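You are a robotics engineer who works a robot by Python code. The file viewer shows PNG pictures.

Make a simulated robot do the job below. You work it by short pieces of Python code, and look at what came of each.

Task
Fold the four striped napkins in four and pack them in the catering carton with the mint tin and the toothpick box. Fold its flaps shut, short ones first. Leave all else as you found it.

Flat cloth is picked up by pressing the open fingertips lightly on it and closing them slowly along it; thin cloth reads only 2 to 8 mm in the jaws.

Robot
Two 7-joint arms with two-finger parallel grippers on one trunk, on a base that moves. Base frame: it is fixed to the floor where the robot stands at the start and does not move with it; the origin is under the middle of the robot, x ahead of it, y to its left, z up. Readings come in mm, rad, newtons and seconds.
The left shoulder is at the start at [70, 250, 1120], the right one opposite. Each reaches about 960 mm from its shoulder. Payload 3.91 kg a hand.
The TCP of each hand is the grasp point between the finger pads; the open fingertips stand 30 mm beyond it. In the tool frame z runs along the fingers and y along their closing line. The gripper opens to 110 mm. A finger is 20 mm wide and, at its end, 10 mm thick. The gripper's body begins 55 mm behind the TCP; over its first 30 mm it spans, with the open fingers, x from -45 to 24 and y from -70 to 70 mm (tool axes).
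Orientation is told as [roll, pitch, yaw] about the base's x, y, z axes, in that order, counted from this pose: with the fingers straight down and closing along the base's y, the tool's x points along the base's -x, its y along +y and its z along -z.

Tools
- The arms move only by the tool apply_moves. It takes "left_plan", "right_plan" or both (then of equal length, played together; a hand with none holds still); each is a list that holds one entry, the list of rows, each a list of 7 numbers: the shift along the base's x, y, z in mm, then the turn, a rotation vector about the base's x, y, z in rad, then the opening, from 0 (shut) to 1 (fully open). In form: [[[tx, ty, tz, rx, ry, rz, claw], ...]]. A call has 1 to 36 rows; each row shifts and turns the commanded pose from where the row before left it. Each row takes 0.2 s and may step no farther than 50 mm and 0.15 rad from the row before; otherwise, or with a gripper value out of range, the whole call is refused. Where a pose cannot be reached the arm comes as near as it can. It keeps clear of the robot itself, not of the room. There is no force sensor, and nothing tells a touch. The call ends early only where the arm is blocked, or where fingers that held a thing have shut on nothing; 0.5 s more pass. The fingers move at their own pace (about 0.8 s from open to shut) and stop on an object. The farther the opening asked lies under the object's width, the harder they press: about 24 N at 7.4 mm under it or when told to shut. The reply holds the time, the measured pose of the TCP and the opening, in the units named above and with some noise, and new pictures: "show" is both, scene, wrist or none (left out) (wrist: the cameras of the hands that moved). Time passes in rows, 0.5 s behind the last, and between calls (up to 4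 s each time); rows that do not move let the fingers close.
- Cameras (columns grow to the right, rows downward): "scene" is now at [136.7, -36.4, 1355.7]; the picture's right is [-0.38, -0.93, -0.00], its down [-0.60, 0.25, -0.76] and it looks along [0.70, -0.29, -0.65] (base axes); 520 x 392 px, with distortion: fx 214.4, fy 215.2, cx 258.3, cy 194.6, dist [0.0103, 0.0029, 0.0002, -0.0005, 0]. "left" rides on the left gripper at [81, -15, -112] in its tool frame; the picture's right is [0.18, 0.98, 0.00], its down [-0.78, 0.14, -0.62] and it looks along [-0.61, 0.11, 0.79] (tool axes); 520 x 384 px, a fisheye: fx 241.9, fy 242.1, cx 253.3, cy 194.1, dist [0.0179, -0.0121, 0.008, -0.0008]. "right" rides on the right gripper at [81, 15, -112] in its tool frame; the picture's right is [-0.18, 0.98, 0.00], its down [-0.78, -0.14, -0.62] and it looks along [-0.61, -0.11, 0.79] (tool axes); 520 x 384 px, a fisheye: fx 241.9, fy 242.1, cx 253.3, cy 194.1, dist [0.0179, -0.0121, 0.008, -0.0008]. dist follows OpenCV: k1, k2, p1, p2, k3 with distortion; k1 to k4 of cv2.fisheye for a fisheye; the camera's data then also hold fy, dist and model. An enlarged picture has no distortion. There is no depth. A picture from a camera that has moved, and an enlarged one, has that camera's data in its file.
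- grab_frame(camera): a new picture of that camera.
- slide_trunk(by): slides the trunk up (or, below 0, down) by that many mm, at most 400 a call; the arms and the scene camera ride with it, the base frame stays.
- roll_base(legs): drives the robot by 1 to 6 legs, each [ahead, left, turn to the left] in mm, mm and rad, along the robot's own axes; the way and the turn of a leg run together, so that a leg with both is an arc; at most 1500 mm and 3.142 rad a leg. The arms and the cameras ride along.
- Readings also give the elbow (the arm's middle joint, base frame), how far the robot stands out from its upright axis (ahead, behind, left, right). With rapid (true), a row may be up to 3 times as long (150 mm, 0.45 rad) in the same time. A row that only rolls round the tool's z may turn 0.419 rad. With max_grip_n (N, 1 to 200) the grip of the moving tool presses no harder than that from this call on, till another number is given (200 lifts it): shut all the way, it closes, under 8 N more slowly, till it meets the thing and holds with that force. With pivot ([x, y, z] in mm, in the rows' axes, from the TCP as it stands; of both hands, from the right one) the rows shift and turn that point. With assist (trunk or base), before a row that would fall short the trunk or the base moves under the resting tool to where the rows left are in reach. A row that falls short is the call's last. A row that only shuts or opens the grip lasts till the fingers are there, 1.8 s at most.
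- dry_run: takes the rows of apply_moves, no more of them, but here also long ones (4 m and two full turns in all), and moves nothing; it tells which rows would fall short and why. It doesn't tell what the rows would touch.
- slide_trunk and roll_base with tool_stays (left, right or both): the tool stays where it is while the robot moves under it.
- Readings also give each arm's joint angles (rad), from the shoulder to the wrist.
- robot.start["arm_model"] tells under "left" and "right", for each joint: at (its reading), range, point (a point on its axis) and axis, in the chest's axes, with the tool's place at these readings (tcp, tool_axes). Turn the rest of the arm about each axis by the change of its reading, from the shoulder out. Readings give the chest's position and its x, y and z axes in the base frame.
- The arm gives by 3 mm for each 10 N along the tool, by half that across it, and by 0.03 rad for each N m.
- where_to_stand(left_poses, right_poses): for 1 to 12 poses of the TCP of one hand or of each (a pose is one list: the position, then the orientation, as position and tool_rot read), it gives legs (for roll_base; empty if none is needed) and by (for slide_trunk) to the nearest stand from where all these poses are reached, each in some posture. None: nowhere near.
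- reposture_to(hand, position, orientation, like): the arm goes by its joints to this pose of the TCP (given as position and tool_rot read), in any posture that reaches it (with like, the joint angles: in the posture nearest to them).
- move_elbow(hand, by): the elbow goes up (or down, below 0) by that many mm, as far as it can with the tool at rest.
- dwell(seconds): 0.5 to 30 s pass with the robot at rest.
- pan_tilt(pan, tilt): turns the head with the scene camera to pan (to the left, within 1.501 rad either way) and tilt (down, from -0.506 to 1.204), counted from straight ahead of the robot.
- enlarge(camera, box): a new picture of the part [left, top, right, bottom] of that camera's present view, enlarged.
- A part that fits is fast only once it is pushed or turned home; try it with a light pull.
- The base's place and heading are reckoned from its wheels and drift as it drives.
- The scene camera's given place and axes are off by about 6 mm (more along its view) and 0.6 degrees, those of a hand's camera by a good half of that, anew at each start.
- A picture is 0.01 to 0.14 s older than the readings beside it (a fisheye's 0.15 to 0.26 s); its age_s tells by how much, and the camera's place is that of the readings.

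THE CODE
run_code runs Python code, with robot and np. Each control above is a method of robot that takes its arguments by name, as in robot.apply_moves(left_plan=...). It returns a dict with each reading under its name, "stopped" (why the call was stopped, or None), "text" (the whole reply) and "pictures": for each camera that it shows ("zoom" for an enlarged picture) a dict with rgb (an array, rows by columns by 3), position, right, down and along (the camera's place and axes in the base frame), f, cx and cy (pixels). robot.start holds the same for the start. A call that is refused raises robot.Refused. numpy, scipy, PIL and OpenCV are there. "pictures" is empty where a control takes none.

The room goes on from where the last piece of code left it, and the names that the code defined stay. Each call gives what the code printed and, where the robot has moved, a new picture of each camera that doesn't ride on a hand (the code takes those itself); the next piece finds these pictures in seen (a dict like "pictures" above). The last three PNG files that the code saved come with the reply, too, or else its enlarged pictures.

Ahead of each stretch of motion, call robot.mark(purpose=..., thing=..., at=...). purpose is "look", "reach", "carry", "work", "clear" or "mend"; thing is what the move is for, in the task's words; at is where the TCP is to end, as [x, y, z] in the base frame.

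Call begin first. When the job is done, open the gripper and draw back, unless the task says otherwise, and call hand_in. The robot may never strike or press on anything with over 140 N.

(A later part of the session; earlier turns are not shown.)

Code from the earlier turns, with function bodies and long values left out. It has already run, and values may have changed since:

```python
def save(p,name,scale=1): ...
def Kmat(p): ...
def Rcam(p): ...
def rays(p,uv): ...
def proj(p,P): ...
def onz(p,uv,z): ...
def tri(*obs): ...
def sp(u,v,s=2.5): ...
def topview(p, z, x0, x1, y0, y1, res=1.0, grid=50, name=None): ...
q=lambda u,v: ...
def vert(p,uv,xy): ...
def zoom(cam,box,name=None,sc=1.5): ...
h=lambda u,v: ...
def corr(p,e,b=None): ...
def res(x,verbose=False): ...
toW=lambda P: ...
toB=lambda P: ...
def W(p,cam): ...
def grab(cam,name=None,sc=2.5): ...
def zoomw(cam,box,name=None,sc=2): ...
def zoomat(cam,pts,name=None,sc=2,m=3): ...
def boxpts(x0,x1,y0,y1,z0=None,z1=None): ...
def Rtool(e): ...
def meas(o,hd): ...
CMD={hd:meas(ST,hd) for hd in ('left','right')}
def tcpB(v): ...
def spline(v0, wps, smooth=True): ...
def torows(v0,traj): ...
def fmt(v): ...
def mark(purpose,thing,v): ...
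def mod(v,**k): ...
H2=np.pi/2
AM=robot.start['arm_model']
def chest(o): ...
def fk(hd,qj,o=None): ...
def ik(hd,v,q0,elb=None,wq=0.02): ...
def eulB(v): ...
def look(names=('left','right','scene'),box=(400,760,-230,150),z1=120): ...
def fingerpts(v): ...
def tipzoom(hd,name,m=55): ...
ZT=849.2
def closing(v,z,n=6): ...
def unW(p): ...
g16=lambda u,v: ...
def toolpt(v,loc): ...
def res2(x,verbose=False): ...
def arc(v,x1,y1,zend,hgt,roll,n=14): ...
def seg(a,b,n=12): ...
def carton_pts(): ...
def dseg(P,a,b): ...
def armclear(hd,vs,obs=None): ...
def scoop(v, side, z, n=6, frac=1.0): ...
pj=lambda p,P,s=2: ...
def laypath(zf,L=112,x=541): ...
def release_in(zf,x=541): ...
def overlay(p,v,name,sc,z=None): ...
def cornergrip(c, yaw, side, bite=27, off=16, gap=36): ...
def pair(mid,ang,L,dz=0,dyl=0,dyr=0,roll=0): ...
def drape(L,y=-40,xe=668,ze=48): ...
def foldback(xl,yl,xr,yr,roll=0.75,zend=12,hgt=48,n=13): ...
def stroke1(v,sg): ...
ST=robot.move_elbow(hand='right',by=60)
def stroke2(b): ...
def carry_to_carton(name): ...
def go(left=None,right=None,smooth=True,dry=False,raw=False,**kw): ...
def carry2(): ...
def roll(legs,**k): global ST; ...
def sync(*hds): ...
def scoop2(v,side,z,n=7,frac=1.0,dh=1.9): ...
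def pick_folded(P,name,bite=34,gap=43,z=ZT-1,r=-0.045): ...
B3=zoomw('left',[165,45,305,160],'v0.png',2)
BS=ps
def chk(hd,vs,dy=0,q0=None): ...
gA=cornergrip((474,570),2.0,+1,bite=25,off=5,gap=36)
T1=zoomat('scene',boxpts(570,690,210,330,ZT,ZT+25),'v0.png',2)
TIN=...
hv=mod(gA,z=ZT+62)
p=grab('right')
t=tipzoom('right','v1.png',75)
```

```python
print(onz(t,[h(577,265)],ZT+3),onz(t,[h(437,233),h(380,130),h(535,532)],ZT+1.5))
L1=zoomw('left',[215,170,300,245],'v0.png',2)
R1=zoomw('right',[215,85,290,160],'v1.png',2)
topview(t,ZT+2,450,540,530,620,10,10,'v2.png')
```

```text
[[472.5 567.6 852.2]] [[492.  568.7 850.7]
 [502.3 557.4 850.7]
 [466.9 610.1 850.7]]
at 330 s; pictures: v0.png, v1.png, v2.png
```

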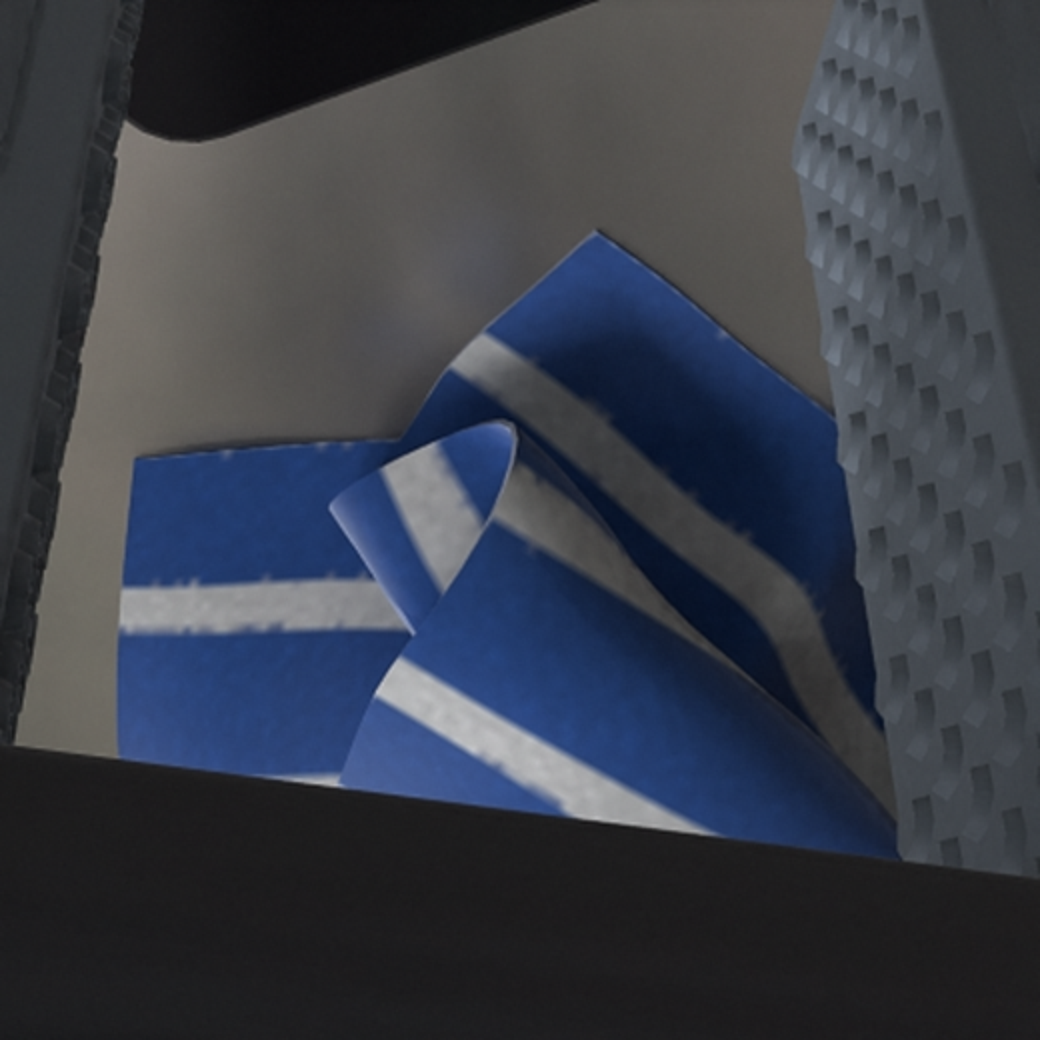

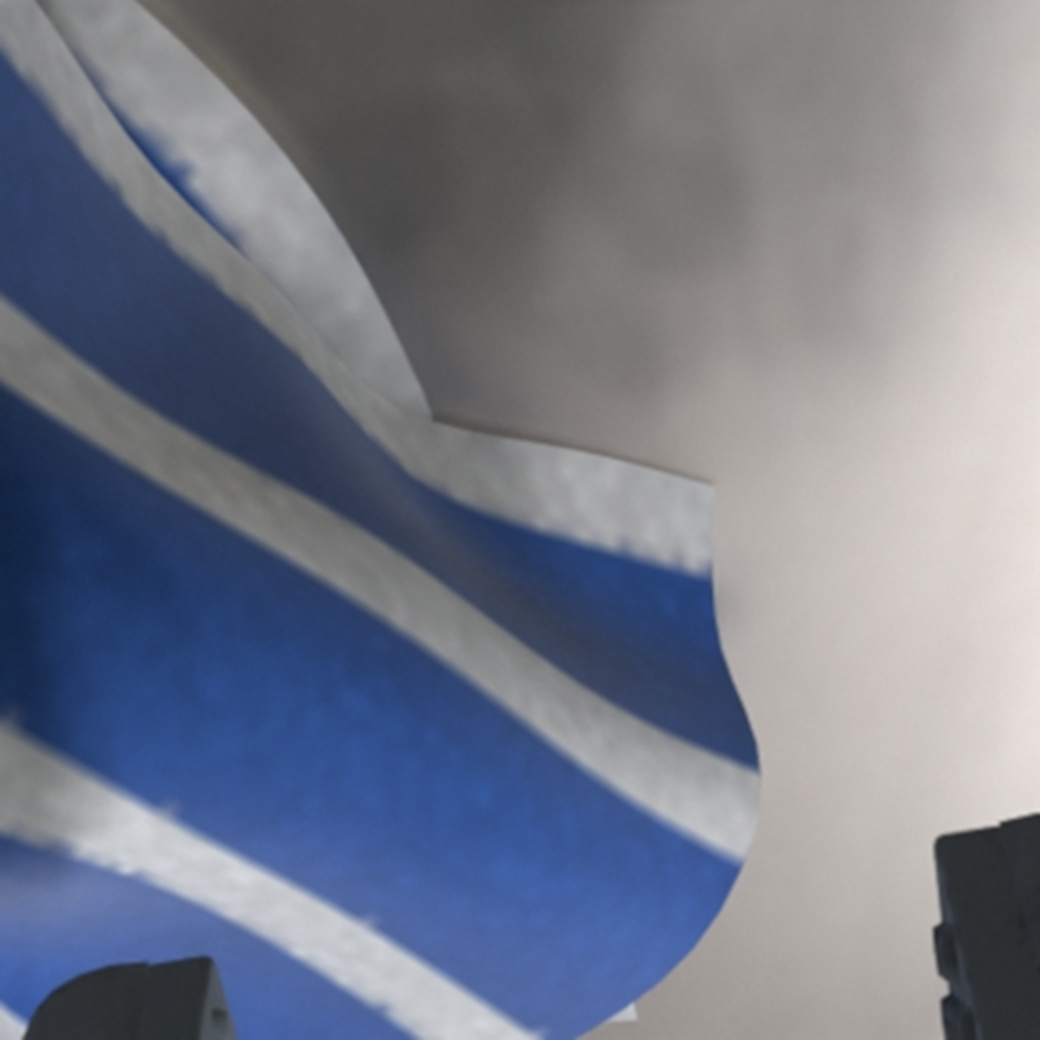

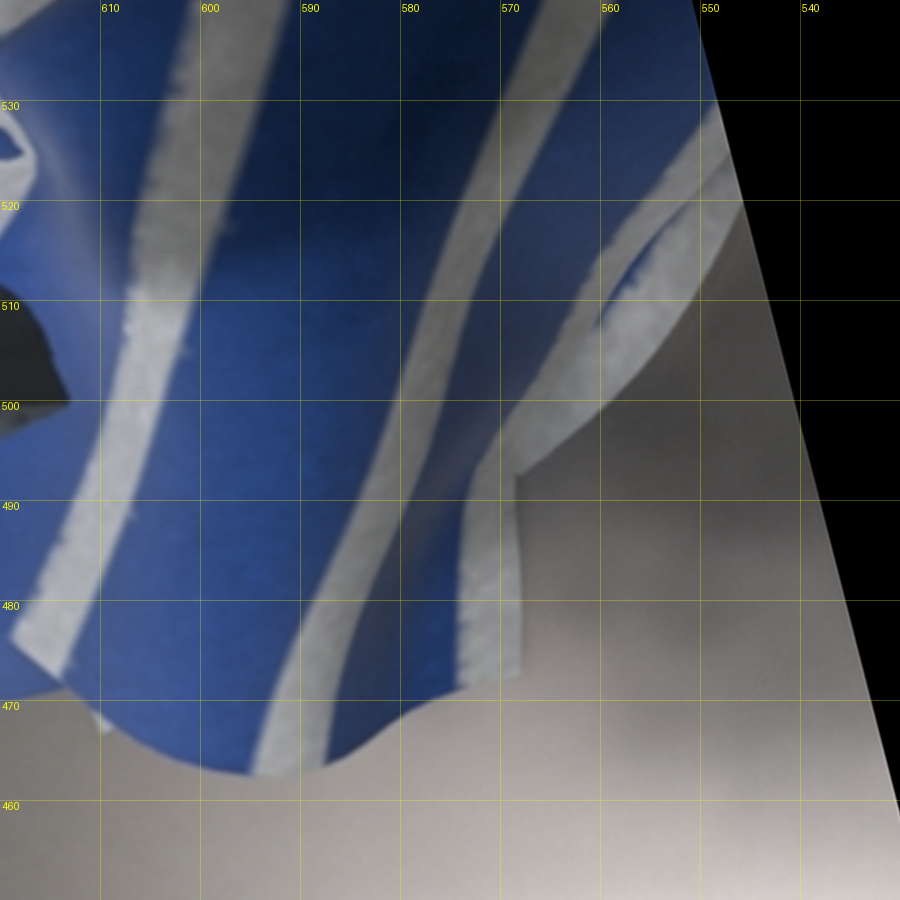

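```python
gA=cornergrip((472.5,567.6),1.95,+1,bite=24,off=2,gap=36); gA[2]=ZT-3; gA[3]=-0.02
print(fmt(gA)); print(Rtool(gA[3:6]).round(3))
mark('reach','blue napkin',gA)
go(right=[(3,mod(gA,z=ZT+20)),(3,gA)])
t=tipzoom('right','v0.png',60)
p=grab('right','v1.png',2)
```

```text
[477.3 571.7 846.2 | -0.020 0.000 1.950 | 36.0]
[[ 0.4 -0.9  0. ]
 [-0.9 -0.4  0. ]
 [ 0.  -0.  -1. ]]
right cmd [477.3 571.7 846.2 | -0.020 0.000 1.950 | 36.0] meas [476.6 573.4 850.5 | -0.026 -0.002 1.952 | 36.7]
at 332 s; pictures: scene, v0.png, v1.png
```

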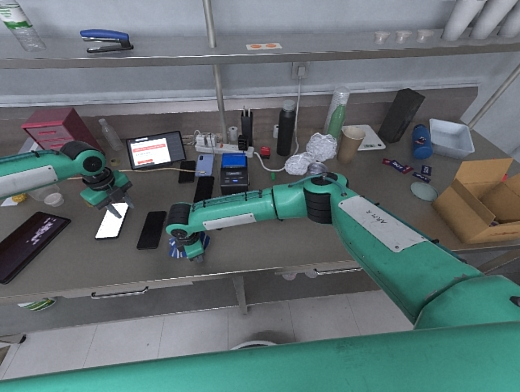

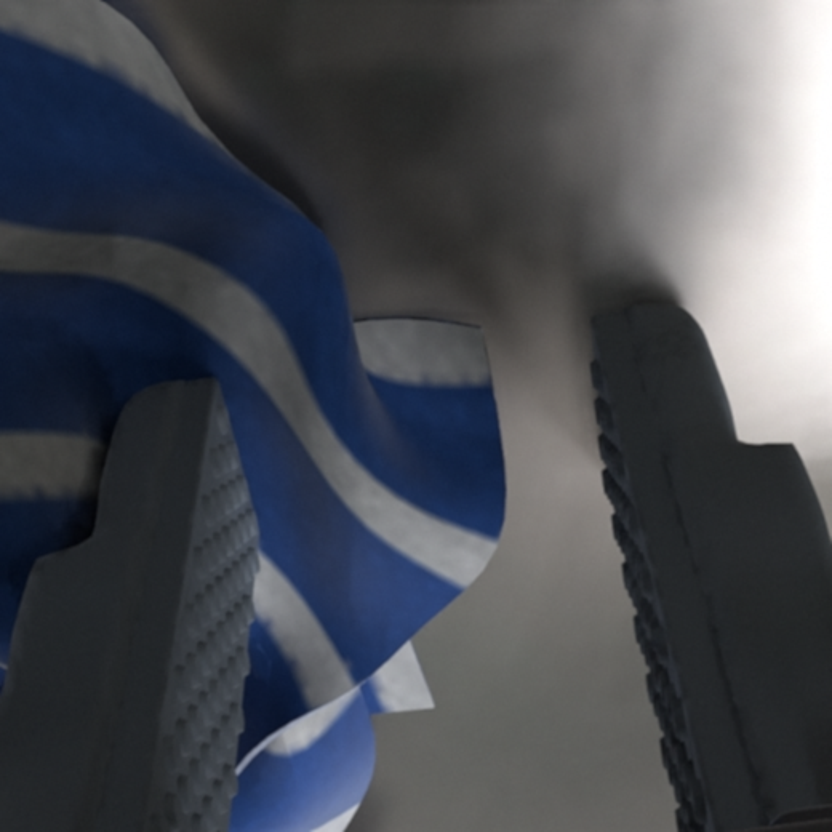

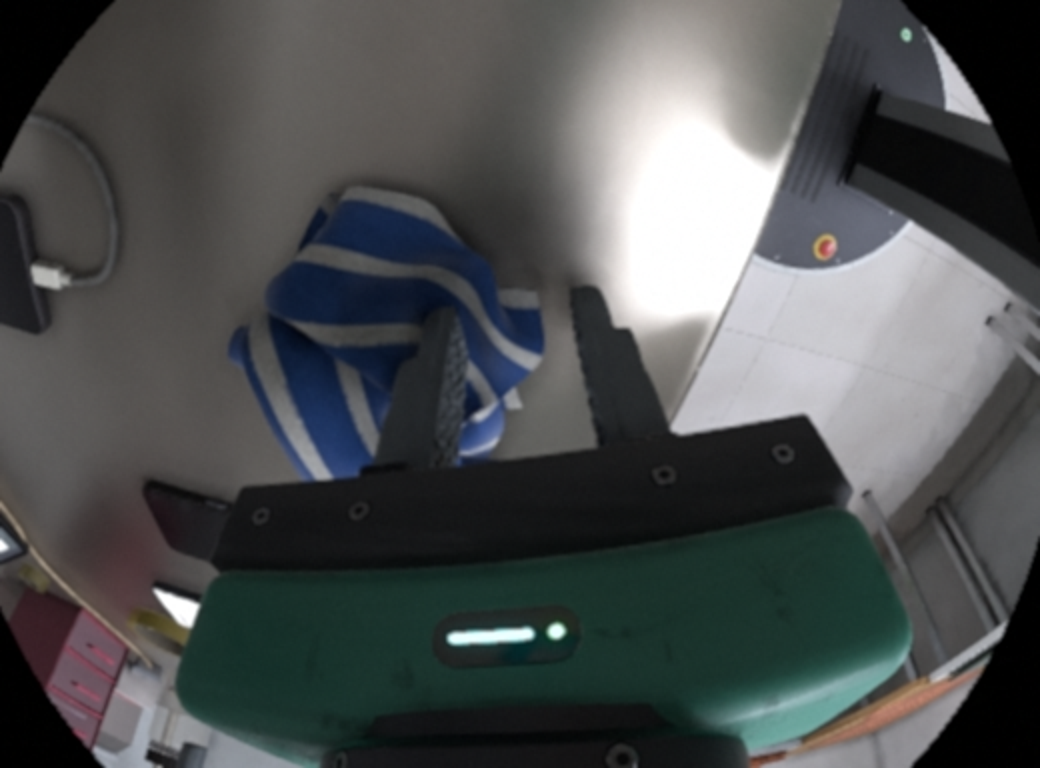

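```python
go(right=scoop(gA,+1,gA[2],n=6,frac=0.7),raw=True)
t=tipzoom('right','v0.png',60)
b=CMD['right'].copy()
mark('work','blue napkin',mod(b,x=455,y=520,z=ZT+55))
go(right=[(4,mod(b,dx=-14,dy=-24,z=ZT+42,r=0,w=1.8))])
t=tipzoom('right','v1.png',80)
p=grab('right','v2.png',2)
```

```text
right cmd [487.7 575.8 846.2 | -0.020 0.000 1.950 | 0.0] meas [487.3 577.0 850.8 | -0.028 0.000 1.952 | 5.8]
right cmd [473.7 551.8 891.2 | 0.000 0.000 1.800 | 0.0] meas [473.0 552.1 893.7 | -0.009 0.004 1.804 | 2.2]
at 341 s; pictures: scene, v0.png, v1.png, v2.png
```

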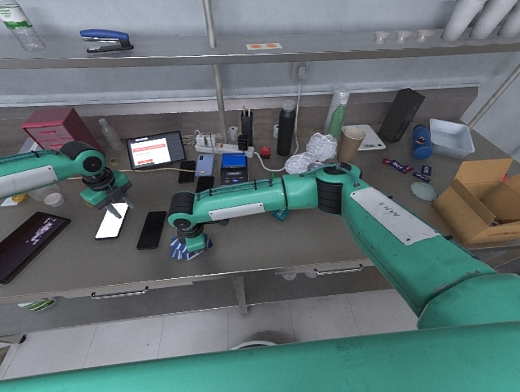

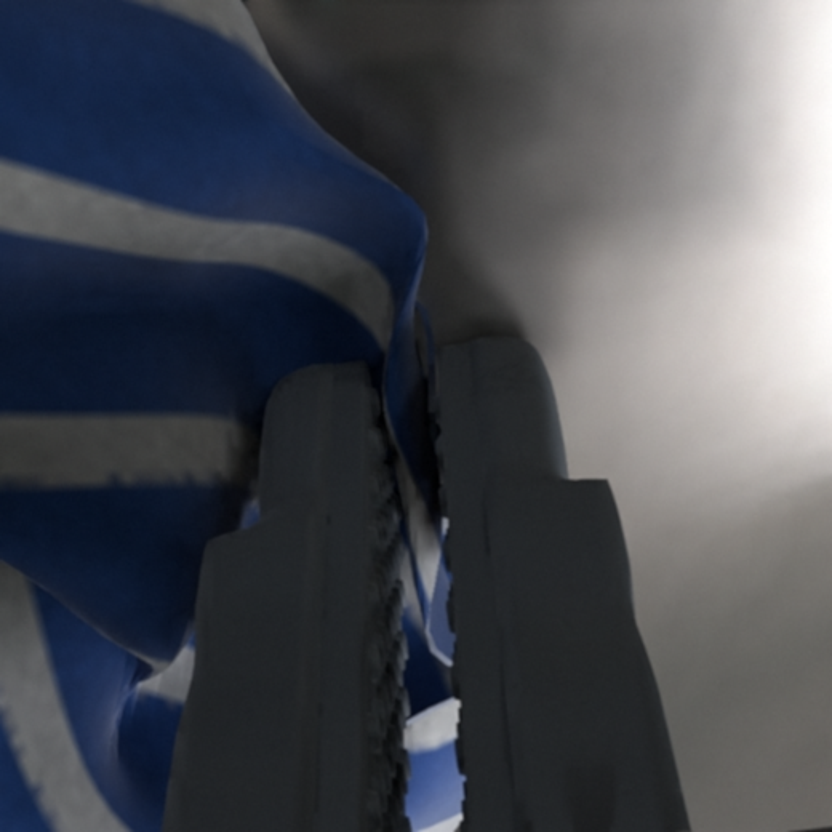

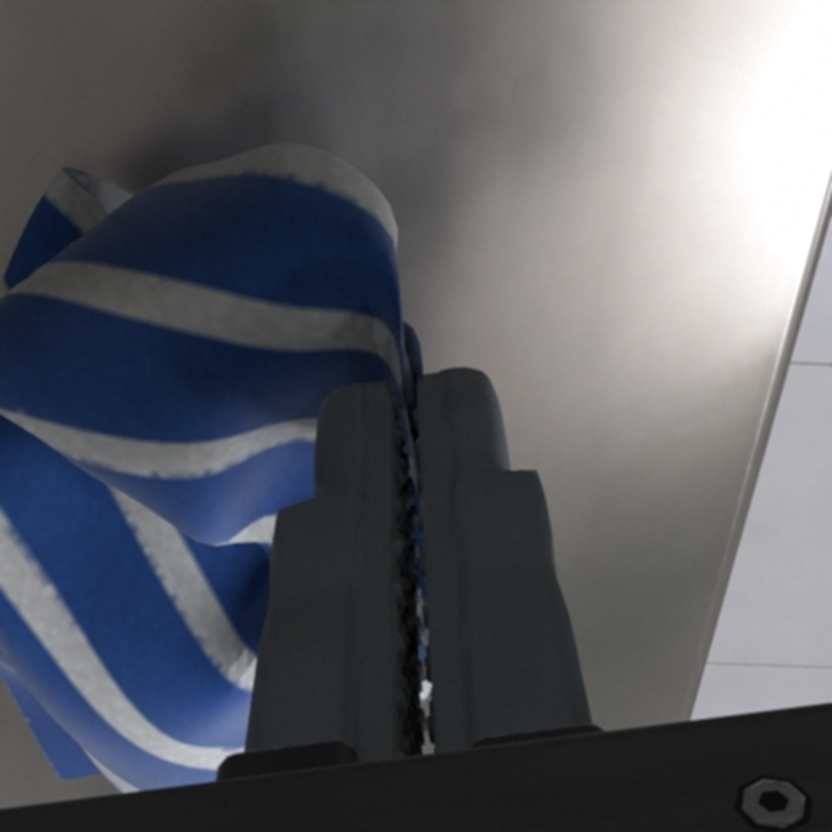

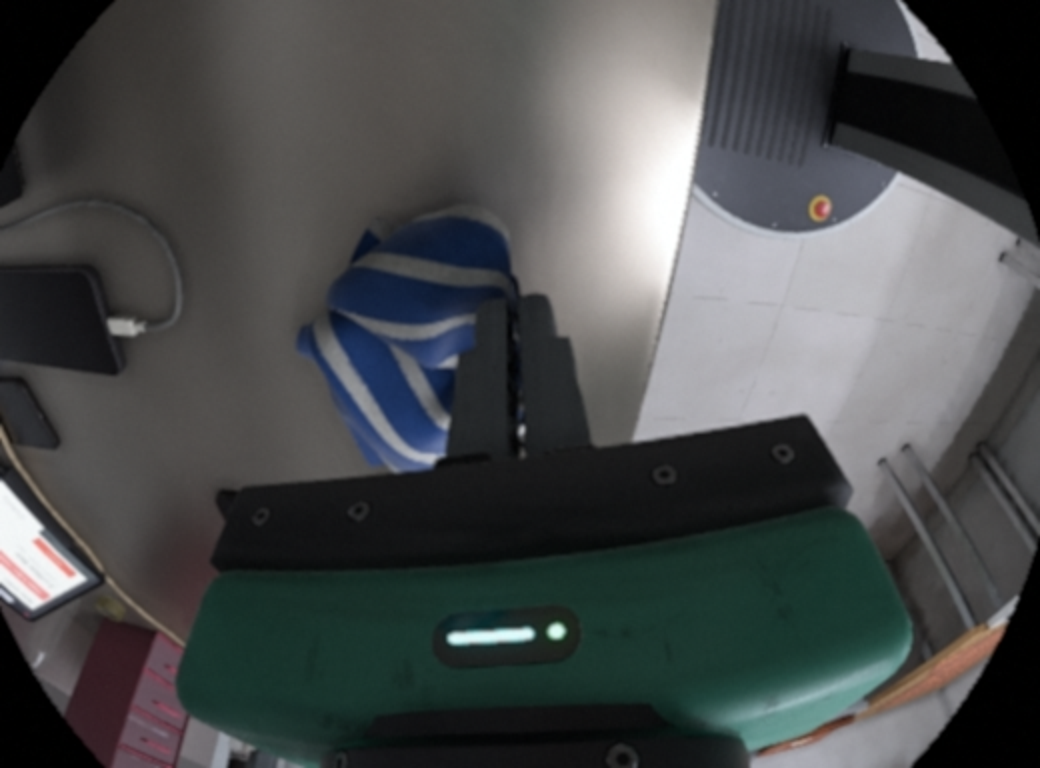

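```python
b=CMD['right'].copy()
go(right=[(6,mod(b,x=452,y=512,z=ZT+50,w=1.35))],left=[(6,[575,735,950,0,0,-2.35,36])])
pl=grab('left','v0.png',2)
L1=tipzoom('left','v1.png',90)
ps=zoomat('scene',boxpts(420,620,480,720,ZT,ZT+60),'v2.png',2)
```

```text
left cmd [575.0 735.0 950.0 | 0.000 0.000 -2.350 | 36.0] meas [573.7 734.6 949.5 | -0.009 0.000 -2.350 | 36.6]
right cmd [452.0 512.0 899.2 | 0.000 0.000 1.350 | 0.0] meas [451.8 511.8 901.5 | -0.009 -0.002 1.355 | 2.2]
at 343 s; pictures: scene, v0.png, v1.png, v2.png
```

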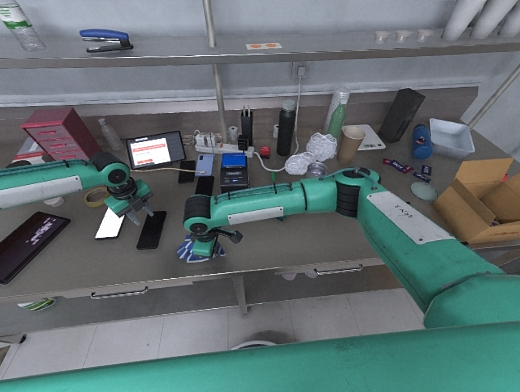

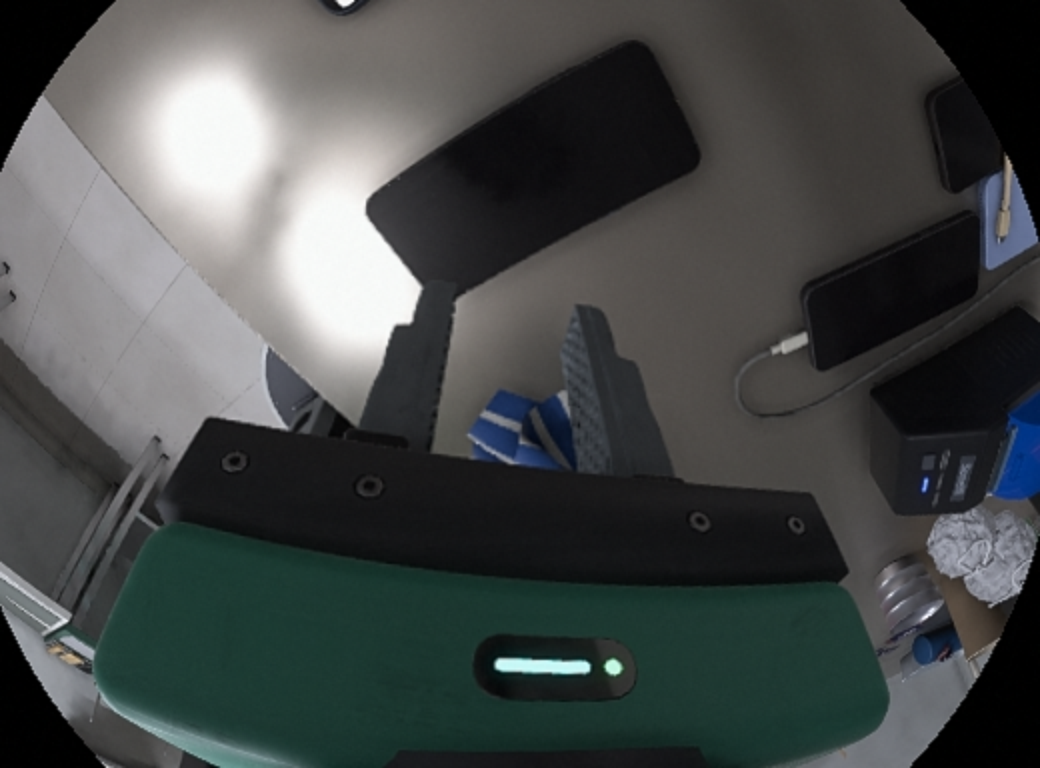

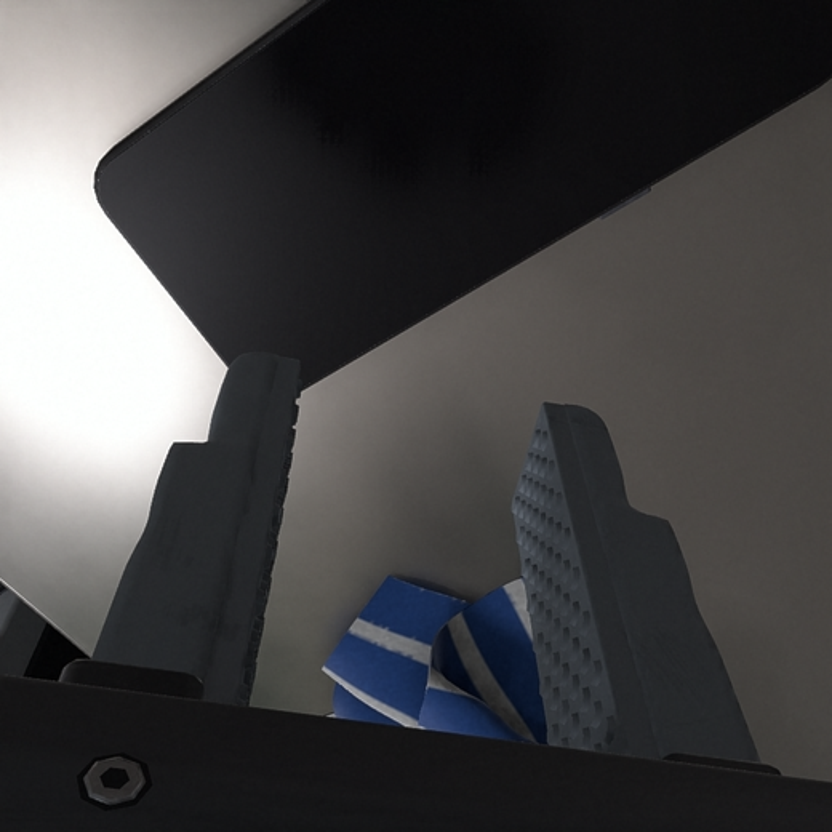

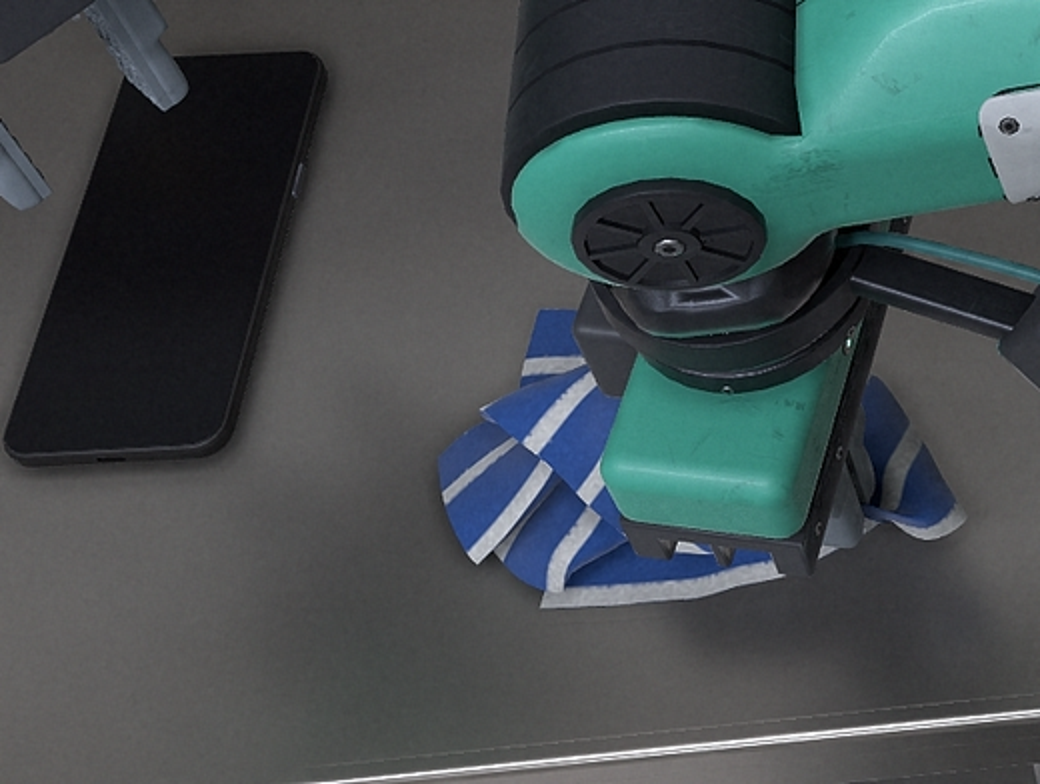

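```python
print(onz(ps,[h(539,310),h(523,375),h(577,309),h(439,456),h(541,607)],ZT+2), onz(ps,[h(482,412)],ZT+25))
print(onz(L1,[g16(391,575),g16(464,601),g16(522,578)],ZT+2))
print(tri((ps,h(482,412)),(L1,g16(420,722))))
p=grab('right','v0.png',2)
topview(ps,ZT+2,420,620,480,720,4,20,'v1.png')
```

```text
[[560.7 624.3 851.2]
 [536.2 626.5 851.2]
 [559.9 611.4 851.2]
 [508.9 650.  851.2]
 [454.1 610.7 851.2]] [[510.8 630.4 874.2]]
[[510.5 652.4 851.2]
 [523.7 631.3 851.2]
 [543.4 629.2 851.2]]
(array([503.3, 625.7, 887.8]), [0.1, 0.1])
at 343 s; pictures: v0.png, v1.png
```

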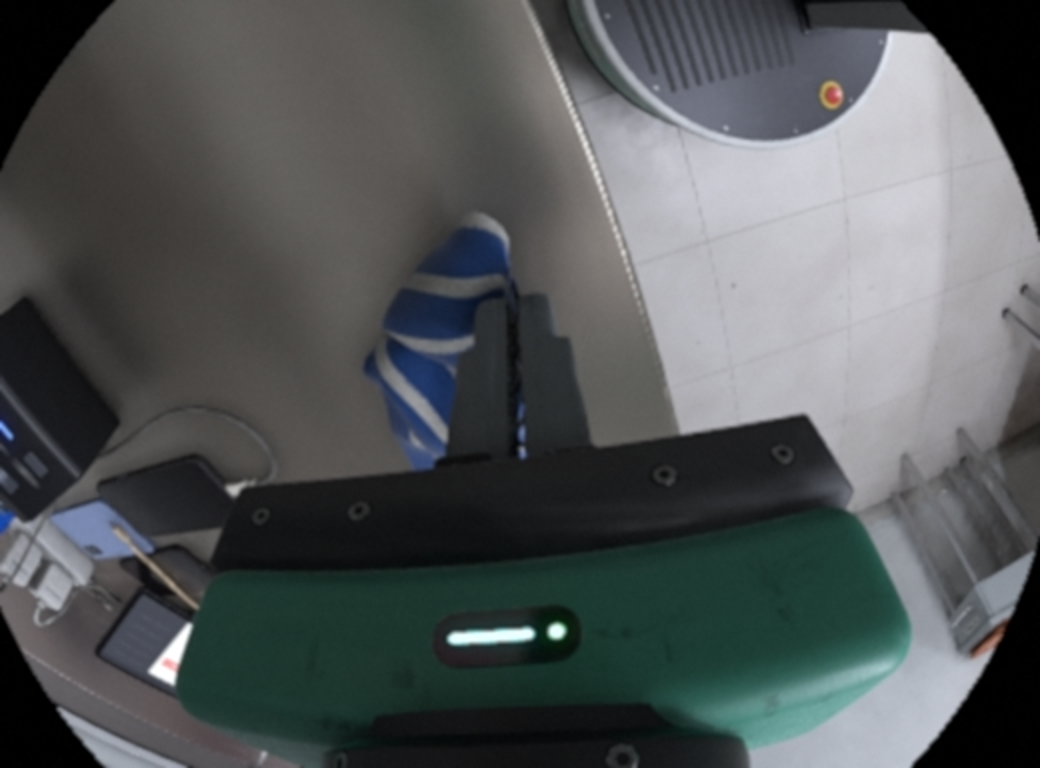

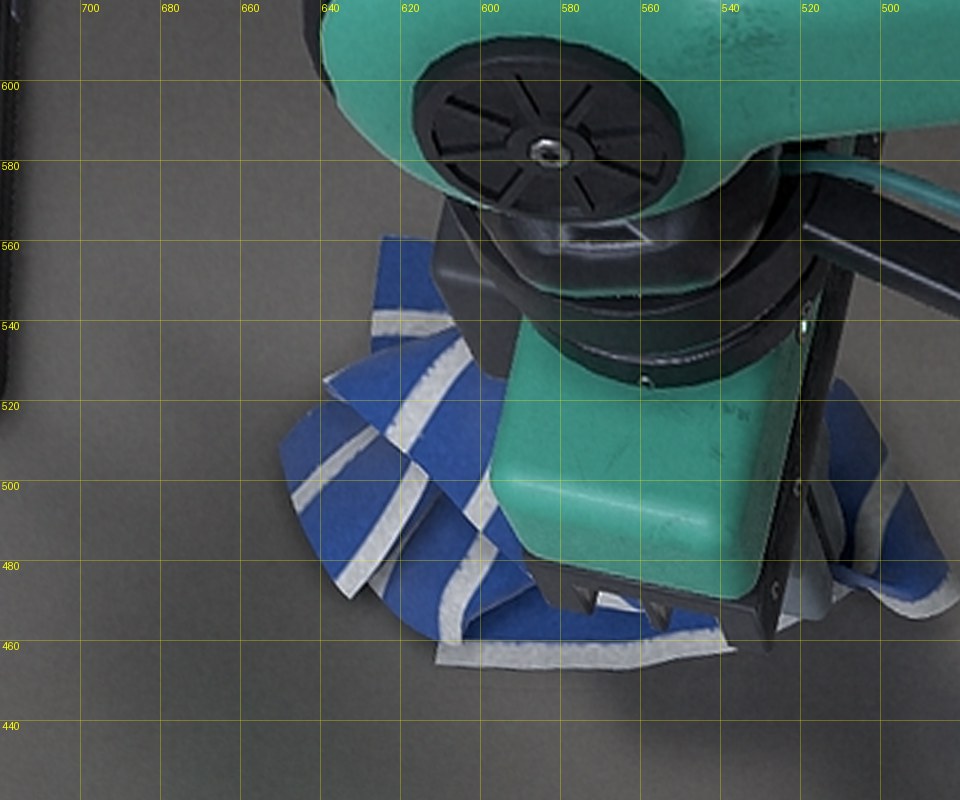

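```python
def bodypts(v):
    R=Rtool(v[3:6]); P=[]
    for z in np.arange(-85,-200,-12):
        for x in np.linspace(-45,24,5):
            for y in np.linspace(-76,76,9):
                if z<-140 and abs(y)>50: continue
                P.append([x,y,z])
    for z in np.arange(-200,-330,-15):
        for a in np.linspace(0,2*np.pi,16): P.append([55*np.cos(a),55*np.sin(a),z])
    return np.array(v[:3])+np.array(P)@R.T
from scipy.spatial.distance import cdist
def handgap(a,b): return cdist(bodypts(a),bodypts(b)).min().round(1)
gB=cornergrip((562,626),-2.85,-1,bite=27,off=15,gap=36); print(fmt(gB),Rtool(gB[3:6]).round(2))
vR=mod(CMD['right'],w=0.8,p=-0.22)
print(handgap(gB,CMD['right']),handgap(gB,vR),handgap(mod(gB,z=ZT+50),vR))
go(left=[(4,[568,680,930,0,0,-2.65,36]),(4,mod(gB,z=ZT+52))],right=[(6,vR)],dry=True)
```

```text
[550.2 613.1 847.0 | 0.020 0.000 -2.850 | 36.0] [[ 1.   0.3  0. ]
 [ 0.3 -1.  -0. ]
 [-0.   0.  -1. ]]
7.7 42.1 40.9
left n 8 max step 22.3 0.09
right n 8 max step 1.5 0.127
every row is in reach
at 343 s; pictures: scene
```

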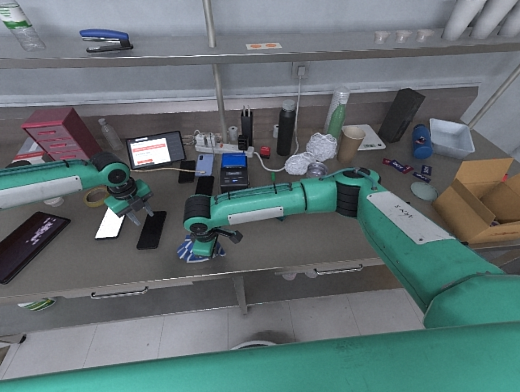

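```python
gB=cornergrip((562,626),-3.0,-1,bite=25,off=14,gap=36); print(fmt(gB),handgap(gB,vR))
mark('reach','blue napkin',gB)
go(left=[(4,[568,685,932,0,0,-2.7,36]),(4,mod(gB,z=ZT+52))],right=[(5,vR)])
t=tipzoom('left','v0.png',75); overlay(t,gB,'v0.png',2,ZT+2)
pl=grab('left','v1.png',2)
topview(t,ZT+2,500,600,570,670,9,10,'v2.png')
```

```text
[549.1 617.1 847.0 | 0.020 0.000 -3.000 | 36.0] 39.5
left cmd [549.1 617.1 901.2 | 0.020 0.000 -3.000 | 36.0] meas [548.5 616.1 900.8 | 0.011 0.004 -3.000 | 36.6]
right cmd [452.0 512.0 899.2 | 0.000 -0.220 0.800 | 0.0] meas [451.2 511.8 901.6 | -0.007 -0.220 0.805 | 2.2]
at 345 s; pictures: scene, v0.png, v1.png, v2.png
```

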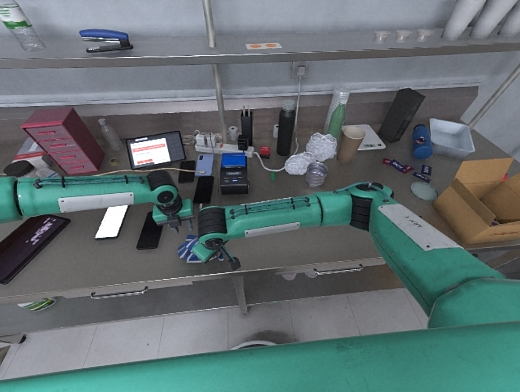

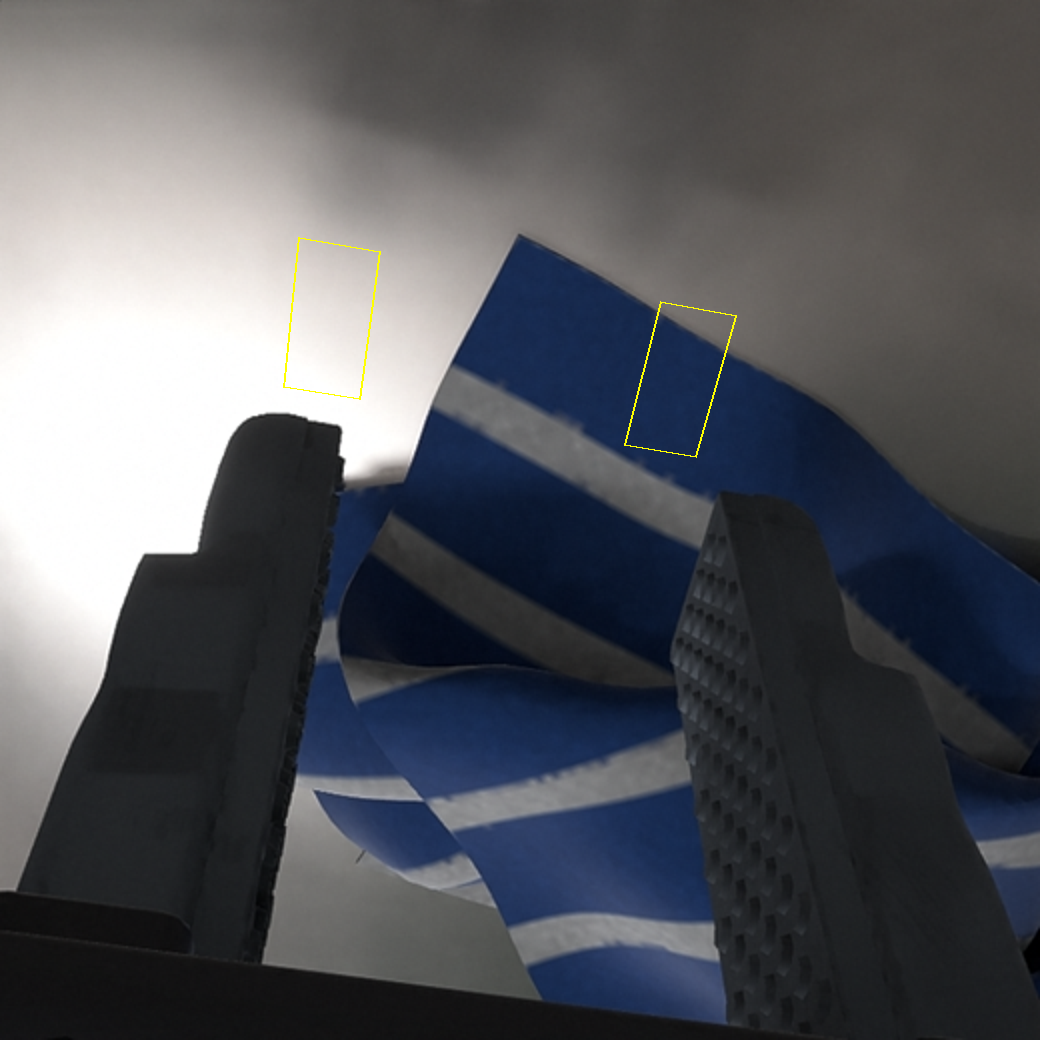

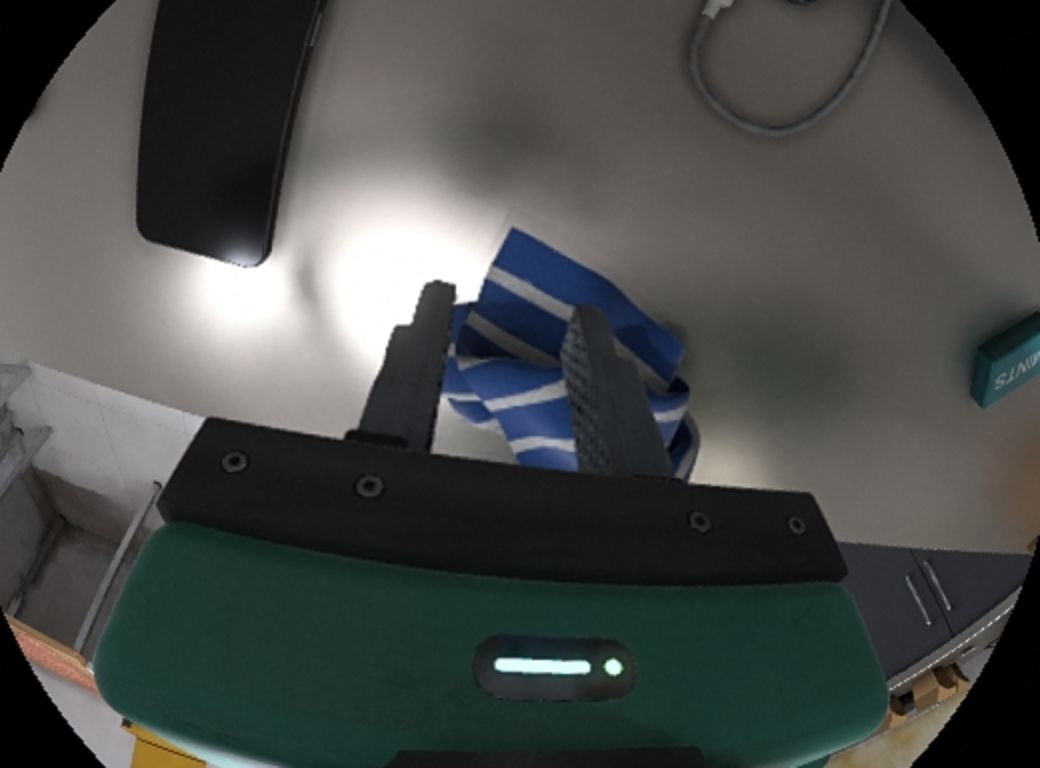

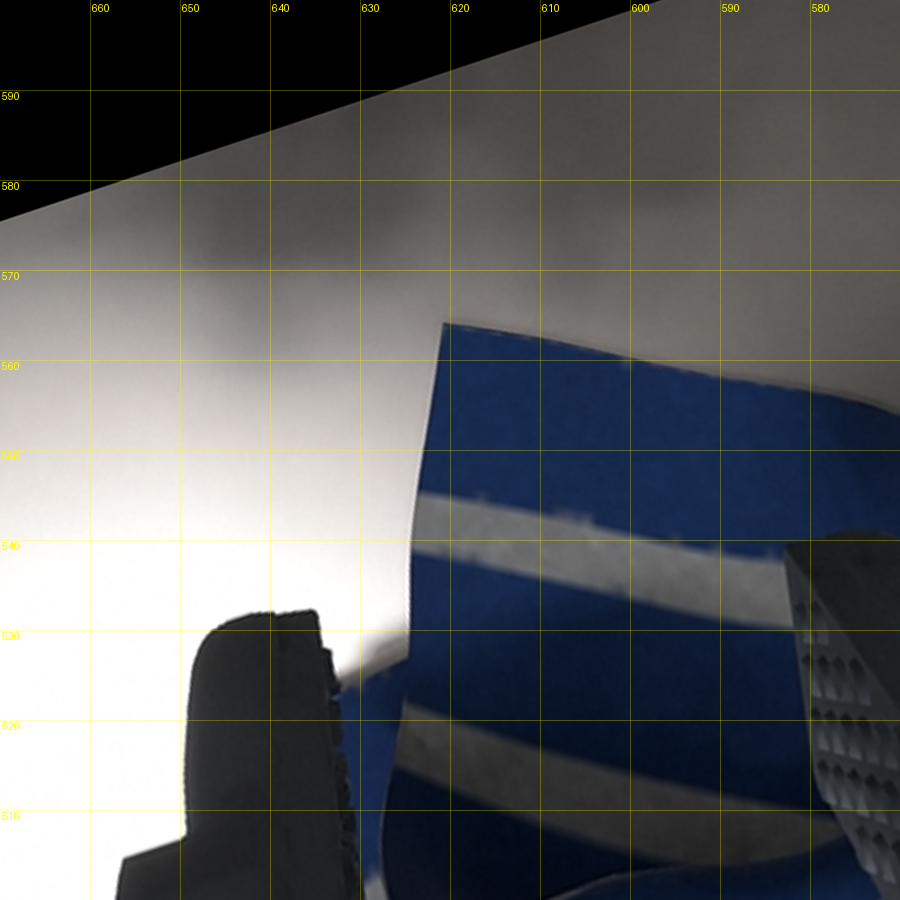

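```python
gB=cornergrip((564,621),-3.2,-1,bite=27,off=16,gap=36); gB[3]=0.035; print(fmt(gB),handgap(gB,vR))
mark('reach','blue napkin',gB)
go(left=[(3,mod(gB,z=ZT+16)),(2,gB)])
t=tipzoom('left','v0.png',60)
m=meas(ST,'left'); print('deflection',m[2]-gB[2])
```

```text
[547.5 612.9 847.0 | 0.035 0.000 -3.200 | 36.0] 32.7
left cmd [547.5 612.9 847.0 | 0.035 0.000 -3.200 | 36.0] meas [546.6 612.2 848.9 | 0.026 0.000 3.085 | 36.6]
deflection 1.9101394287927178
at 347 s; pictures: scene, v0.png
```

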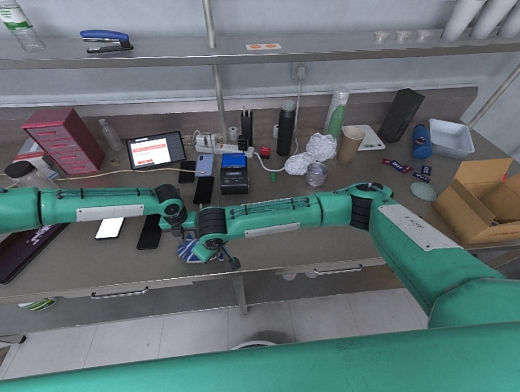

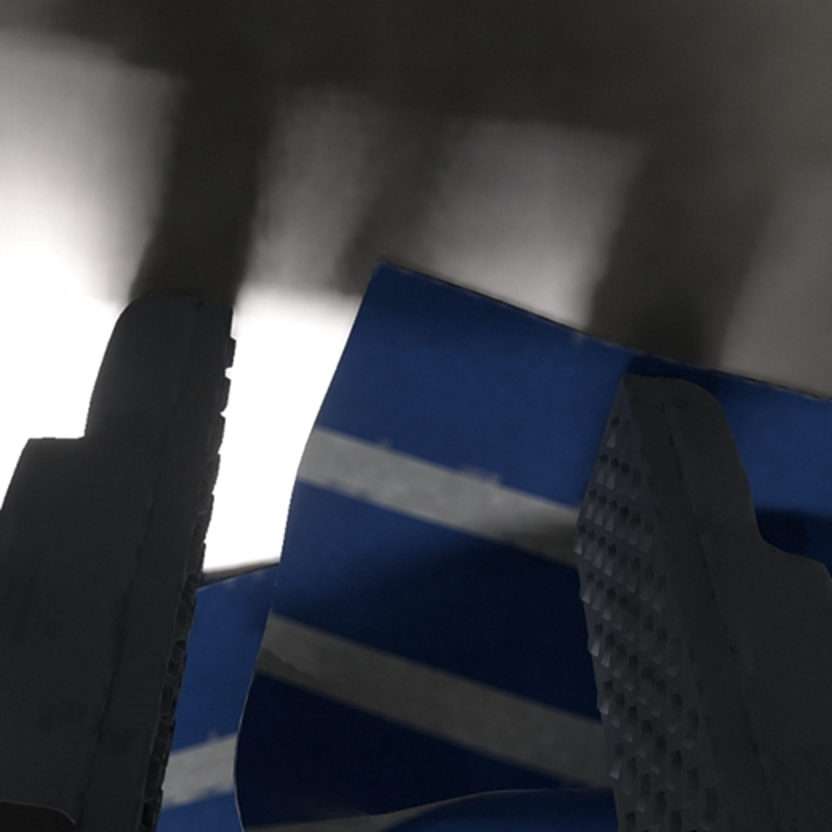

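```python
go(left=scoop(gB,-1,gB[2],n=6,frac=0.8),raw=True)
t=tipzoom('left','v0.png',60)
b=CMD['left'].copy()
mark('work','blue napkin',[395,550,1105,0,0,0,0])
go(left=[(4,mod(b,dx=4,dy=16,z=ZT+50,r=0,w=-2.85))])
t=tipzoom('left','v1.png',85)
p=grab('right','v2.png',2)
```

```text
left cmd [546.8 600.2 847.0 | 0.035 0.000 -3.200 | 0.0] meas [546.9 599.0 849.4 | 0.026 -0.004 3.083 | 2.0]
left cmd [550.8 616.2 899.2 | 0.000 0.000 -2.850 | 0.0] meas [549.9 615.1 899.1 | -0.007 0.003 -2.851 | 2.0]
at 350 s; pictures: scene, v0.png, v1.png, v2.png
```

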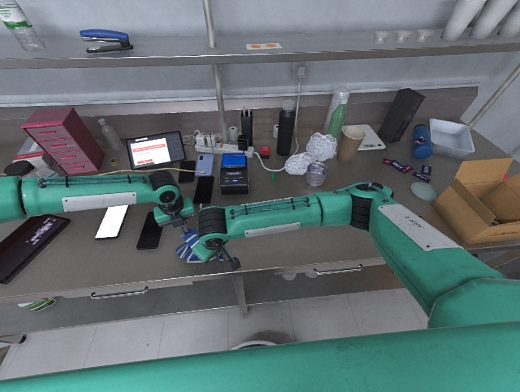

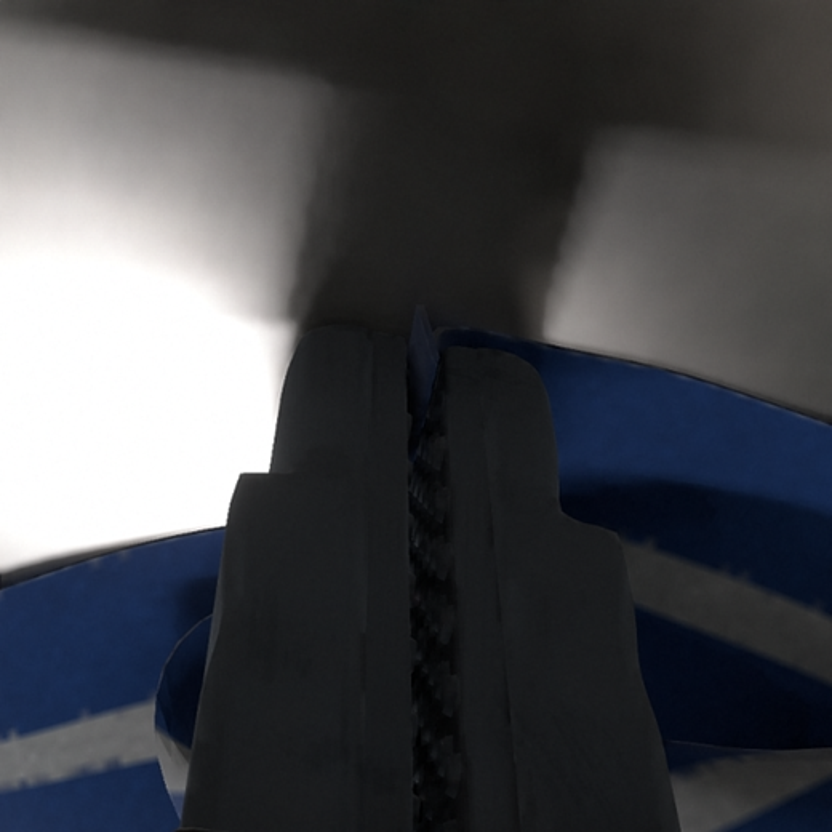

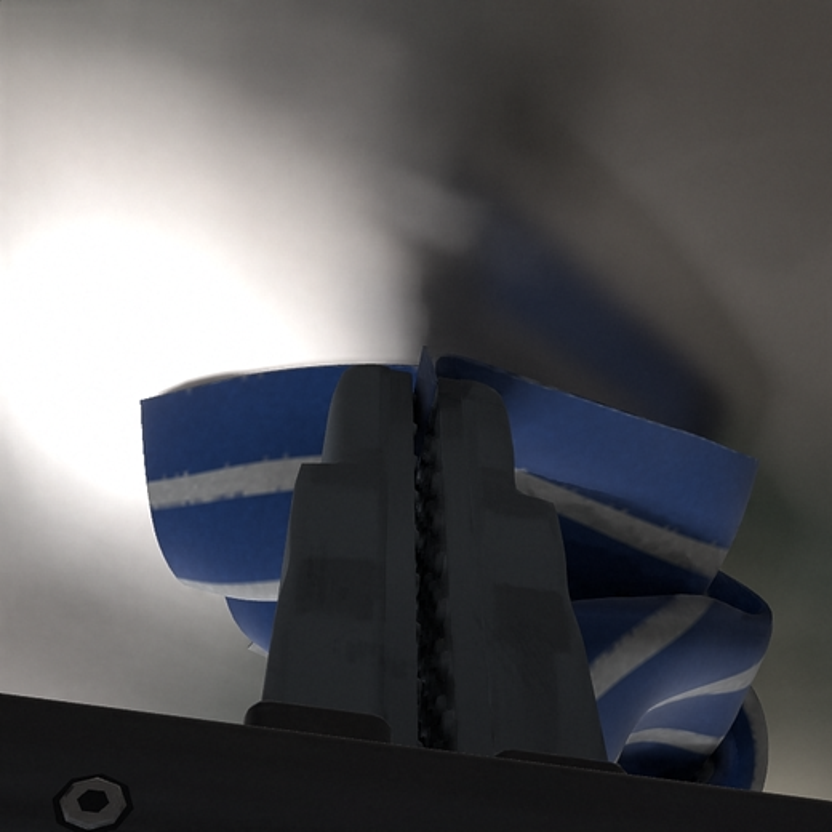

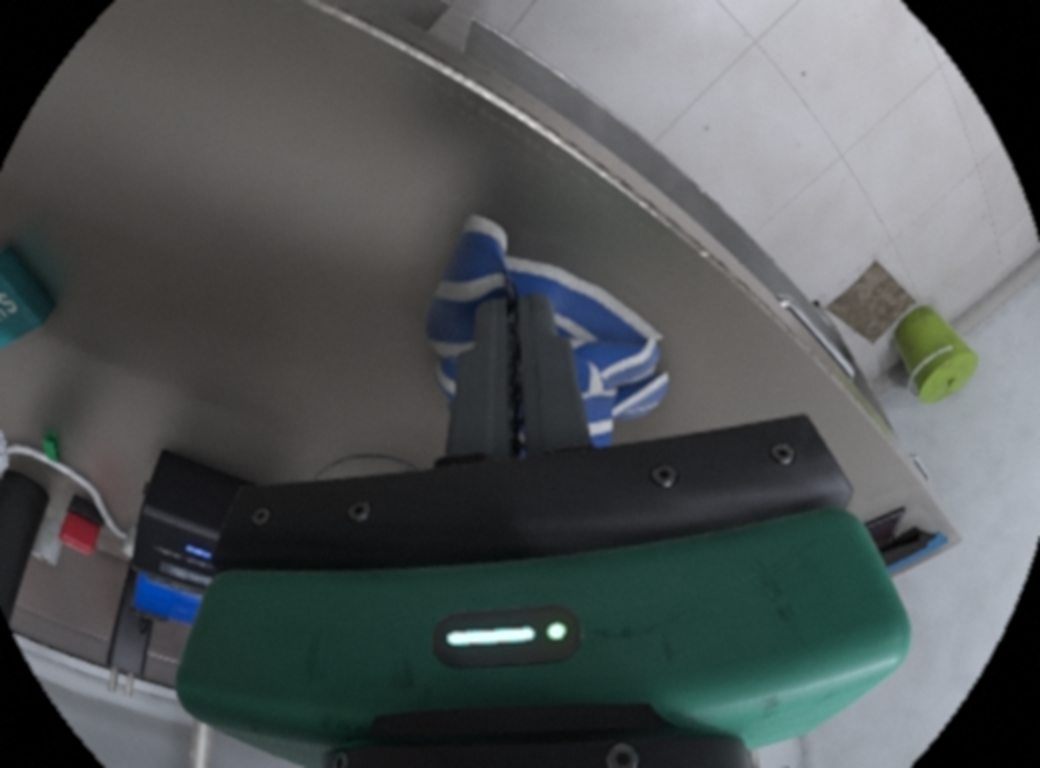

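```python
YC=445
W1=[(5,pair([495,560,985],0.9,160,dyl=-0.3)),(5,pair([465,530,1070],1.15,172,dyl=-0.1)),(6,pair([395,YC,1105],H2,180))]
go(left=[(n,w[0]) for n,w in W1],right=[(n,mod(w[1],p=pp)) for (n,w),pp in zip(W1,(-0.12,-0.04,0))])
ps=zoomat('scene',boxpts(360,430,YC-170,YC+170,840,1130),'v0.png',2)
pl=grab('left','v1.png',2); p=grab('right','v2.png',2)
```

```text
left cmd [395.0 535.0 1105.0 | 0.000 0.000 -1.571 | 0.0] meas [394.1 534.0 1105.1 | -0.011 0.002 -1.573 | 2.0]
right cmd [395.0 355.0 1105.0 | 0.000 0.000 1.571 | 0.0] meas [394.8 355.2 1107.3 | -0.007 0.000 1.571 | 2.2]
at 354 s; pictures: scene, v0.png, v1.png, v2.png
```

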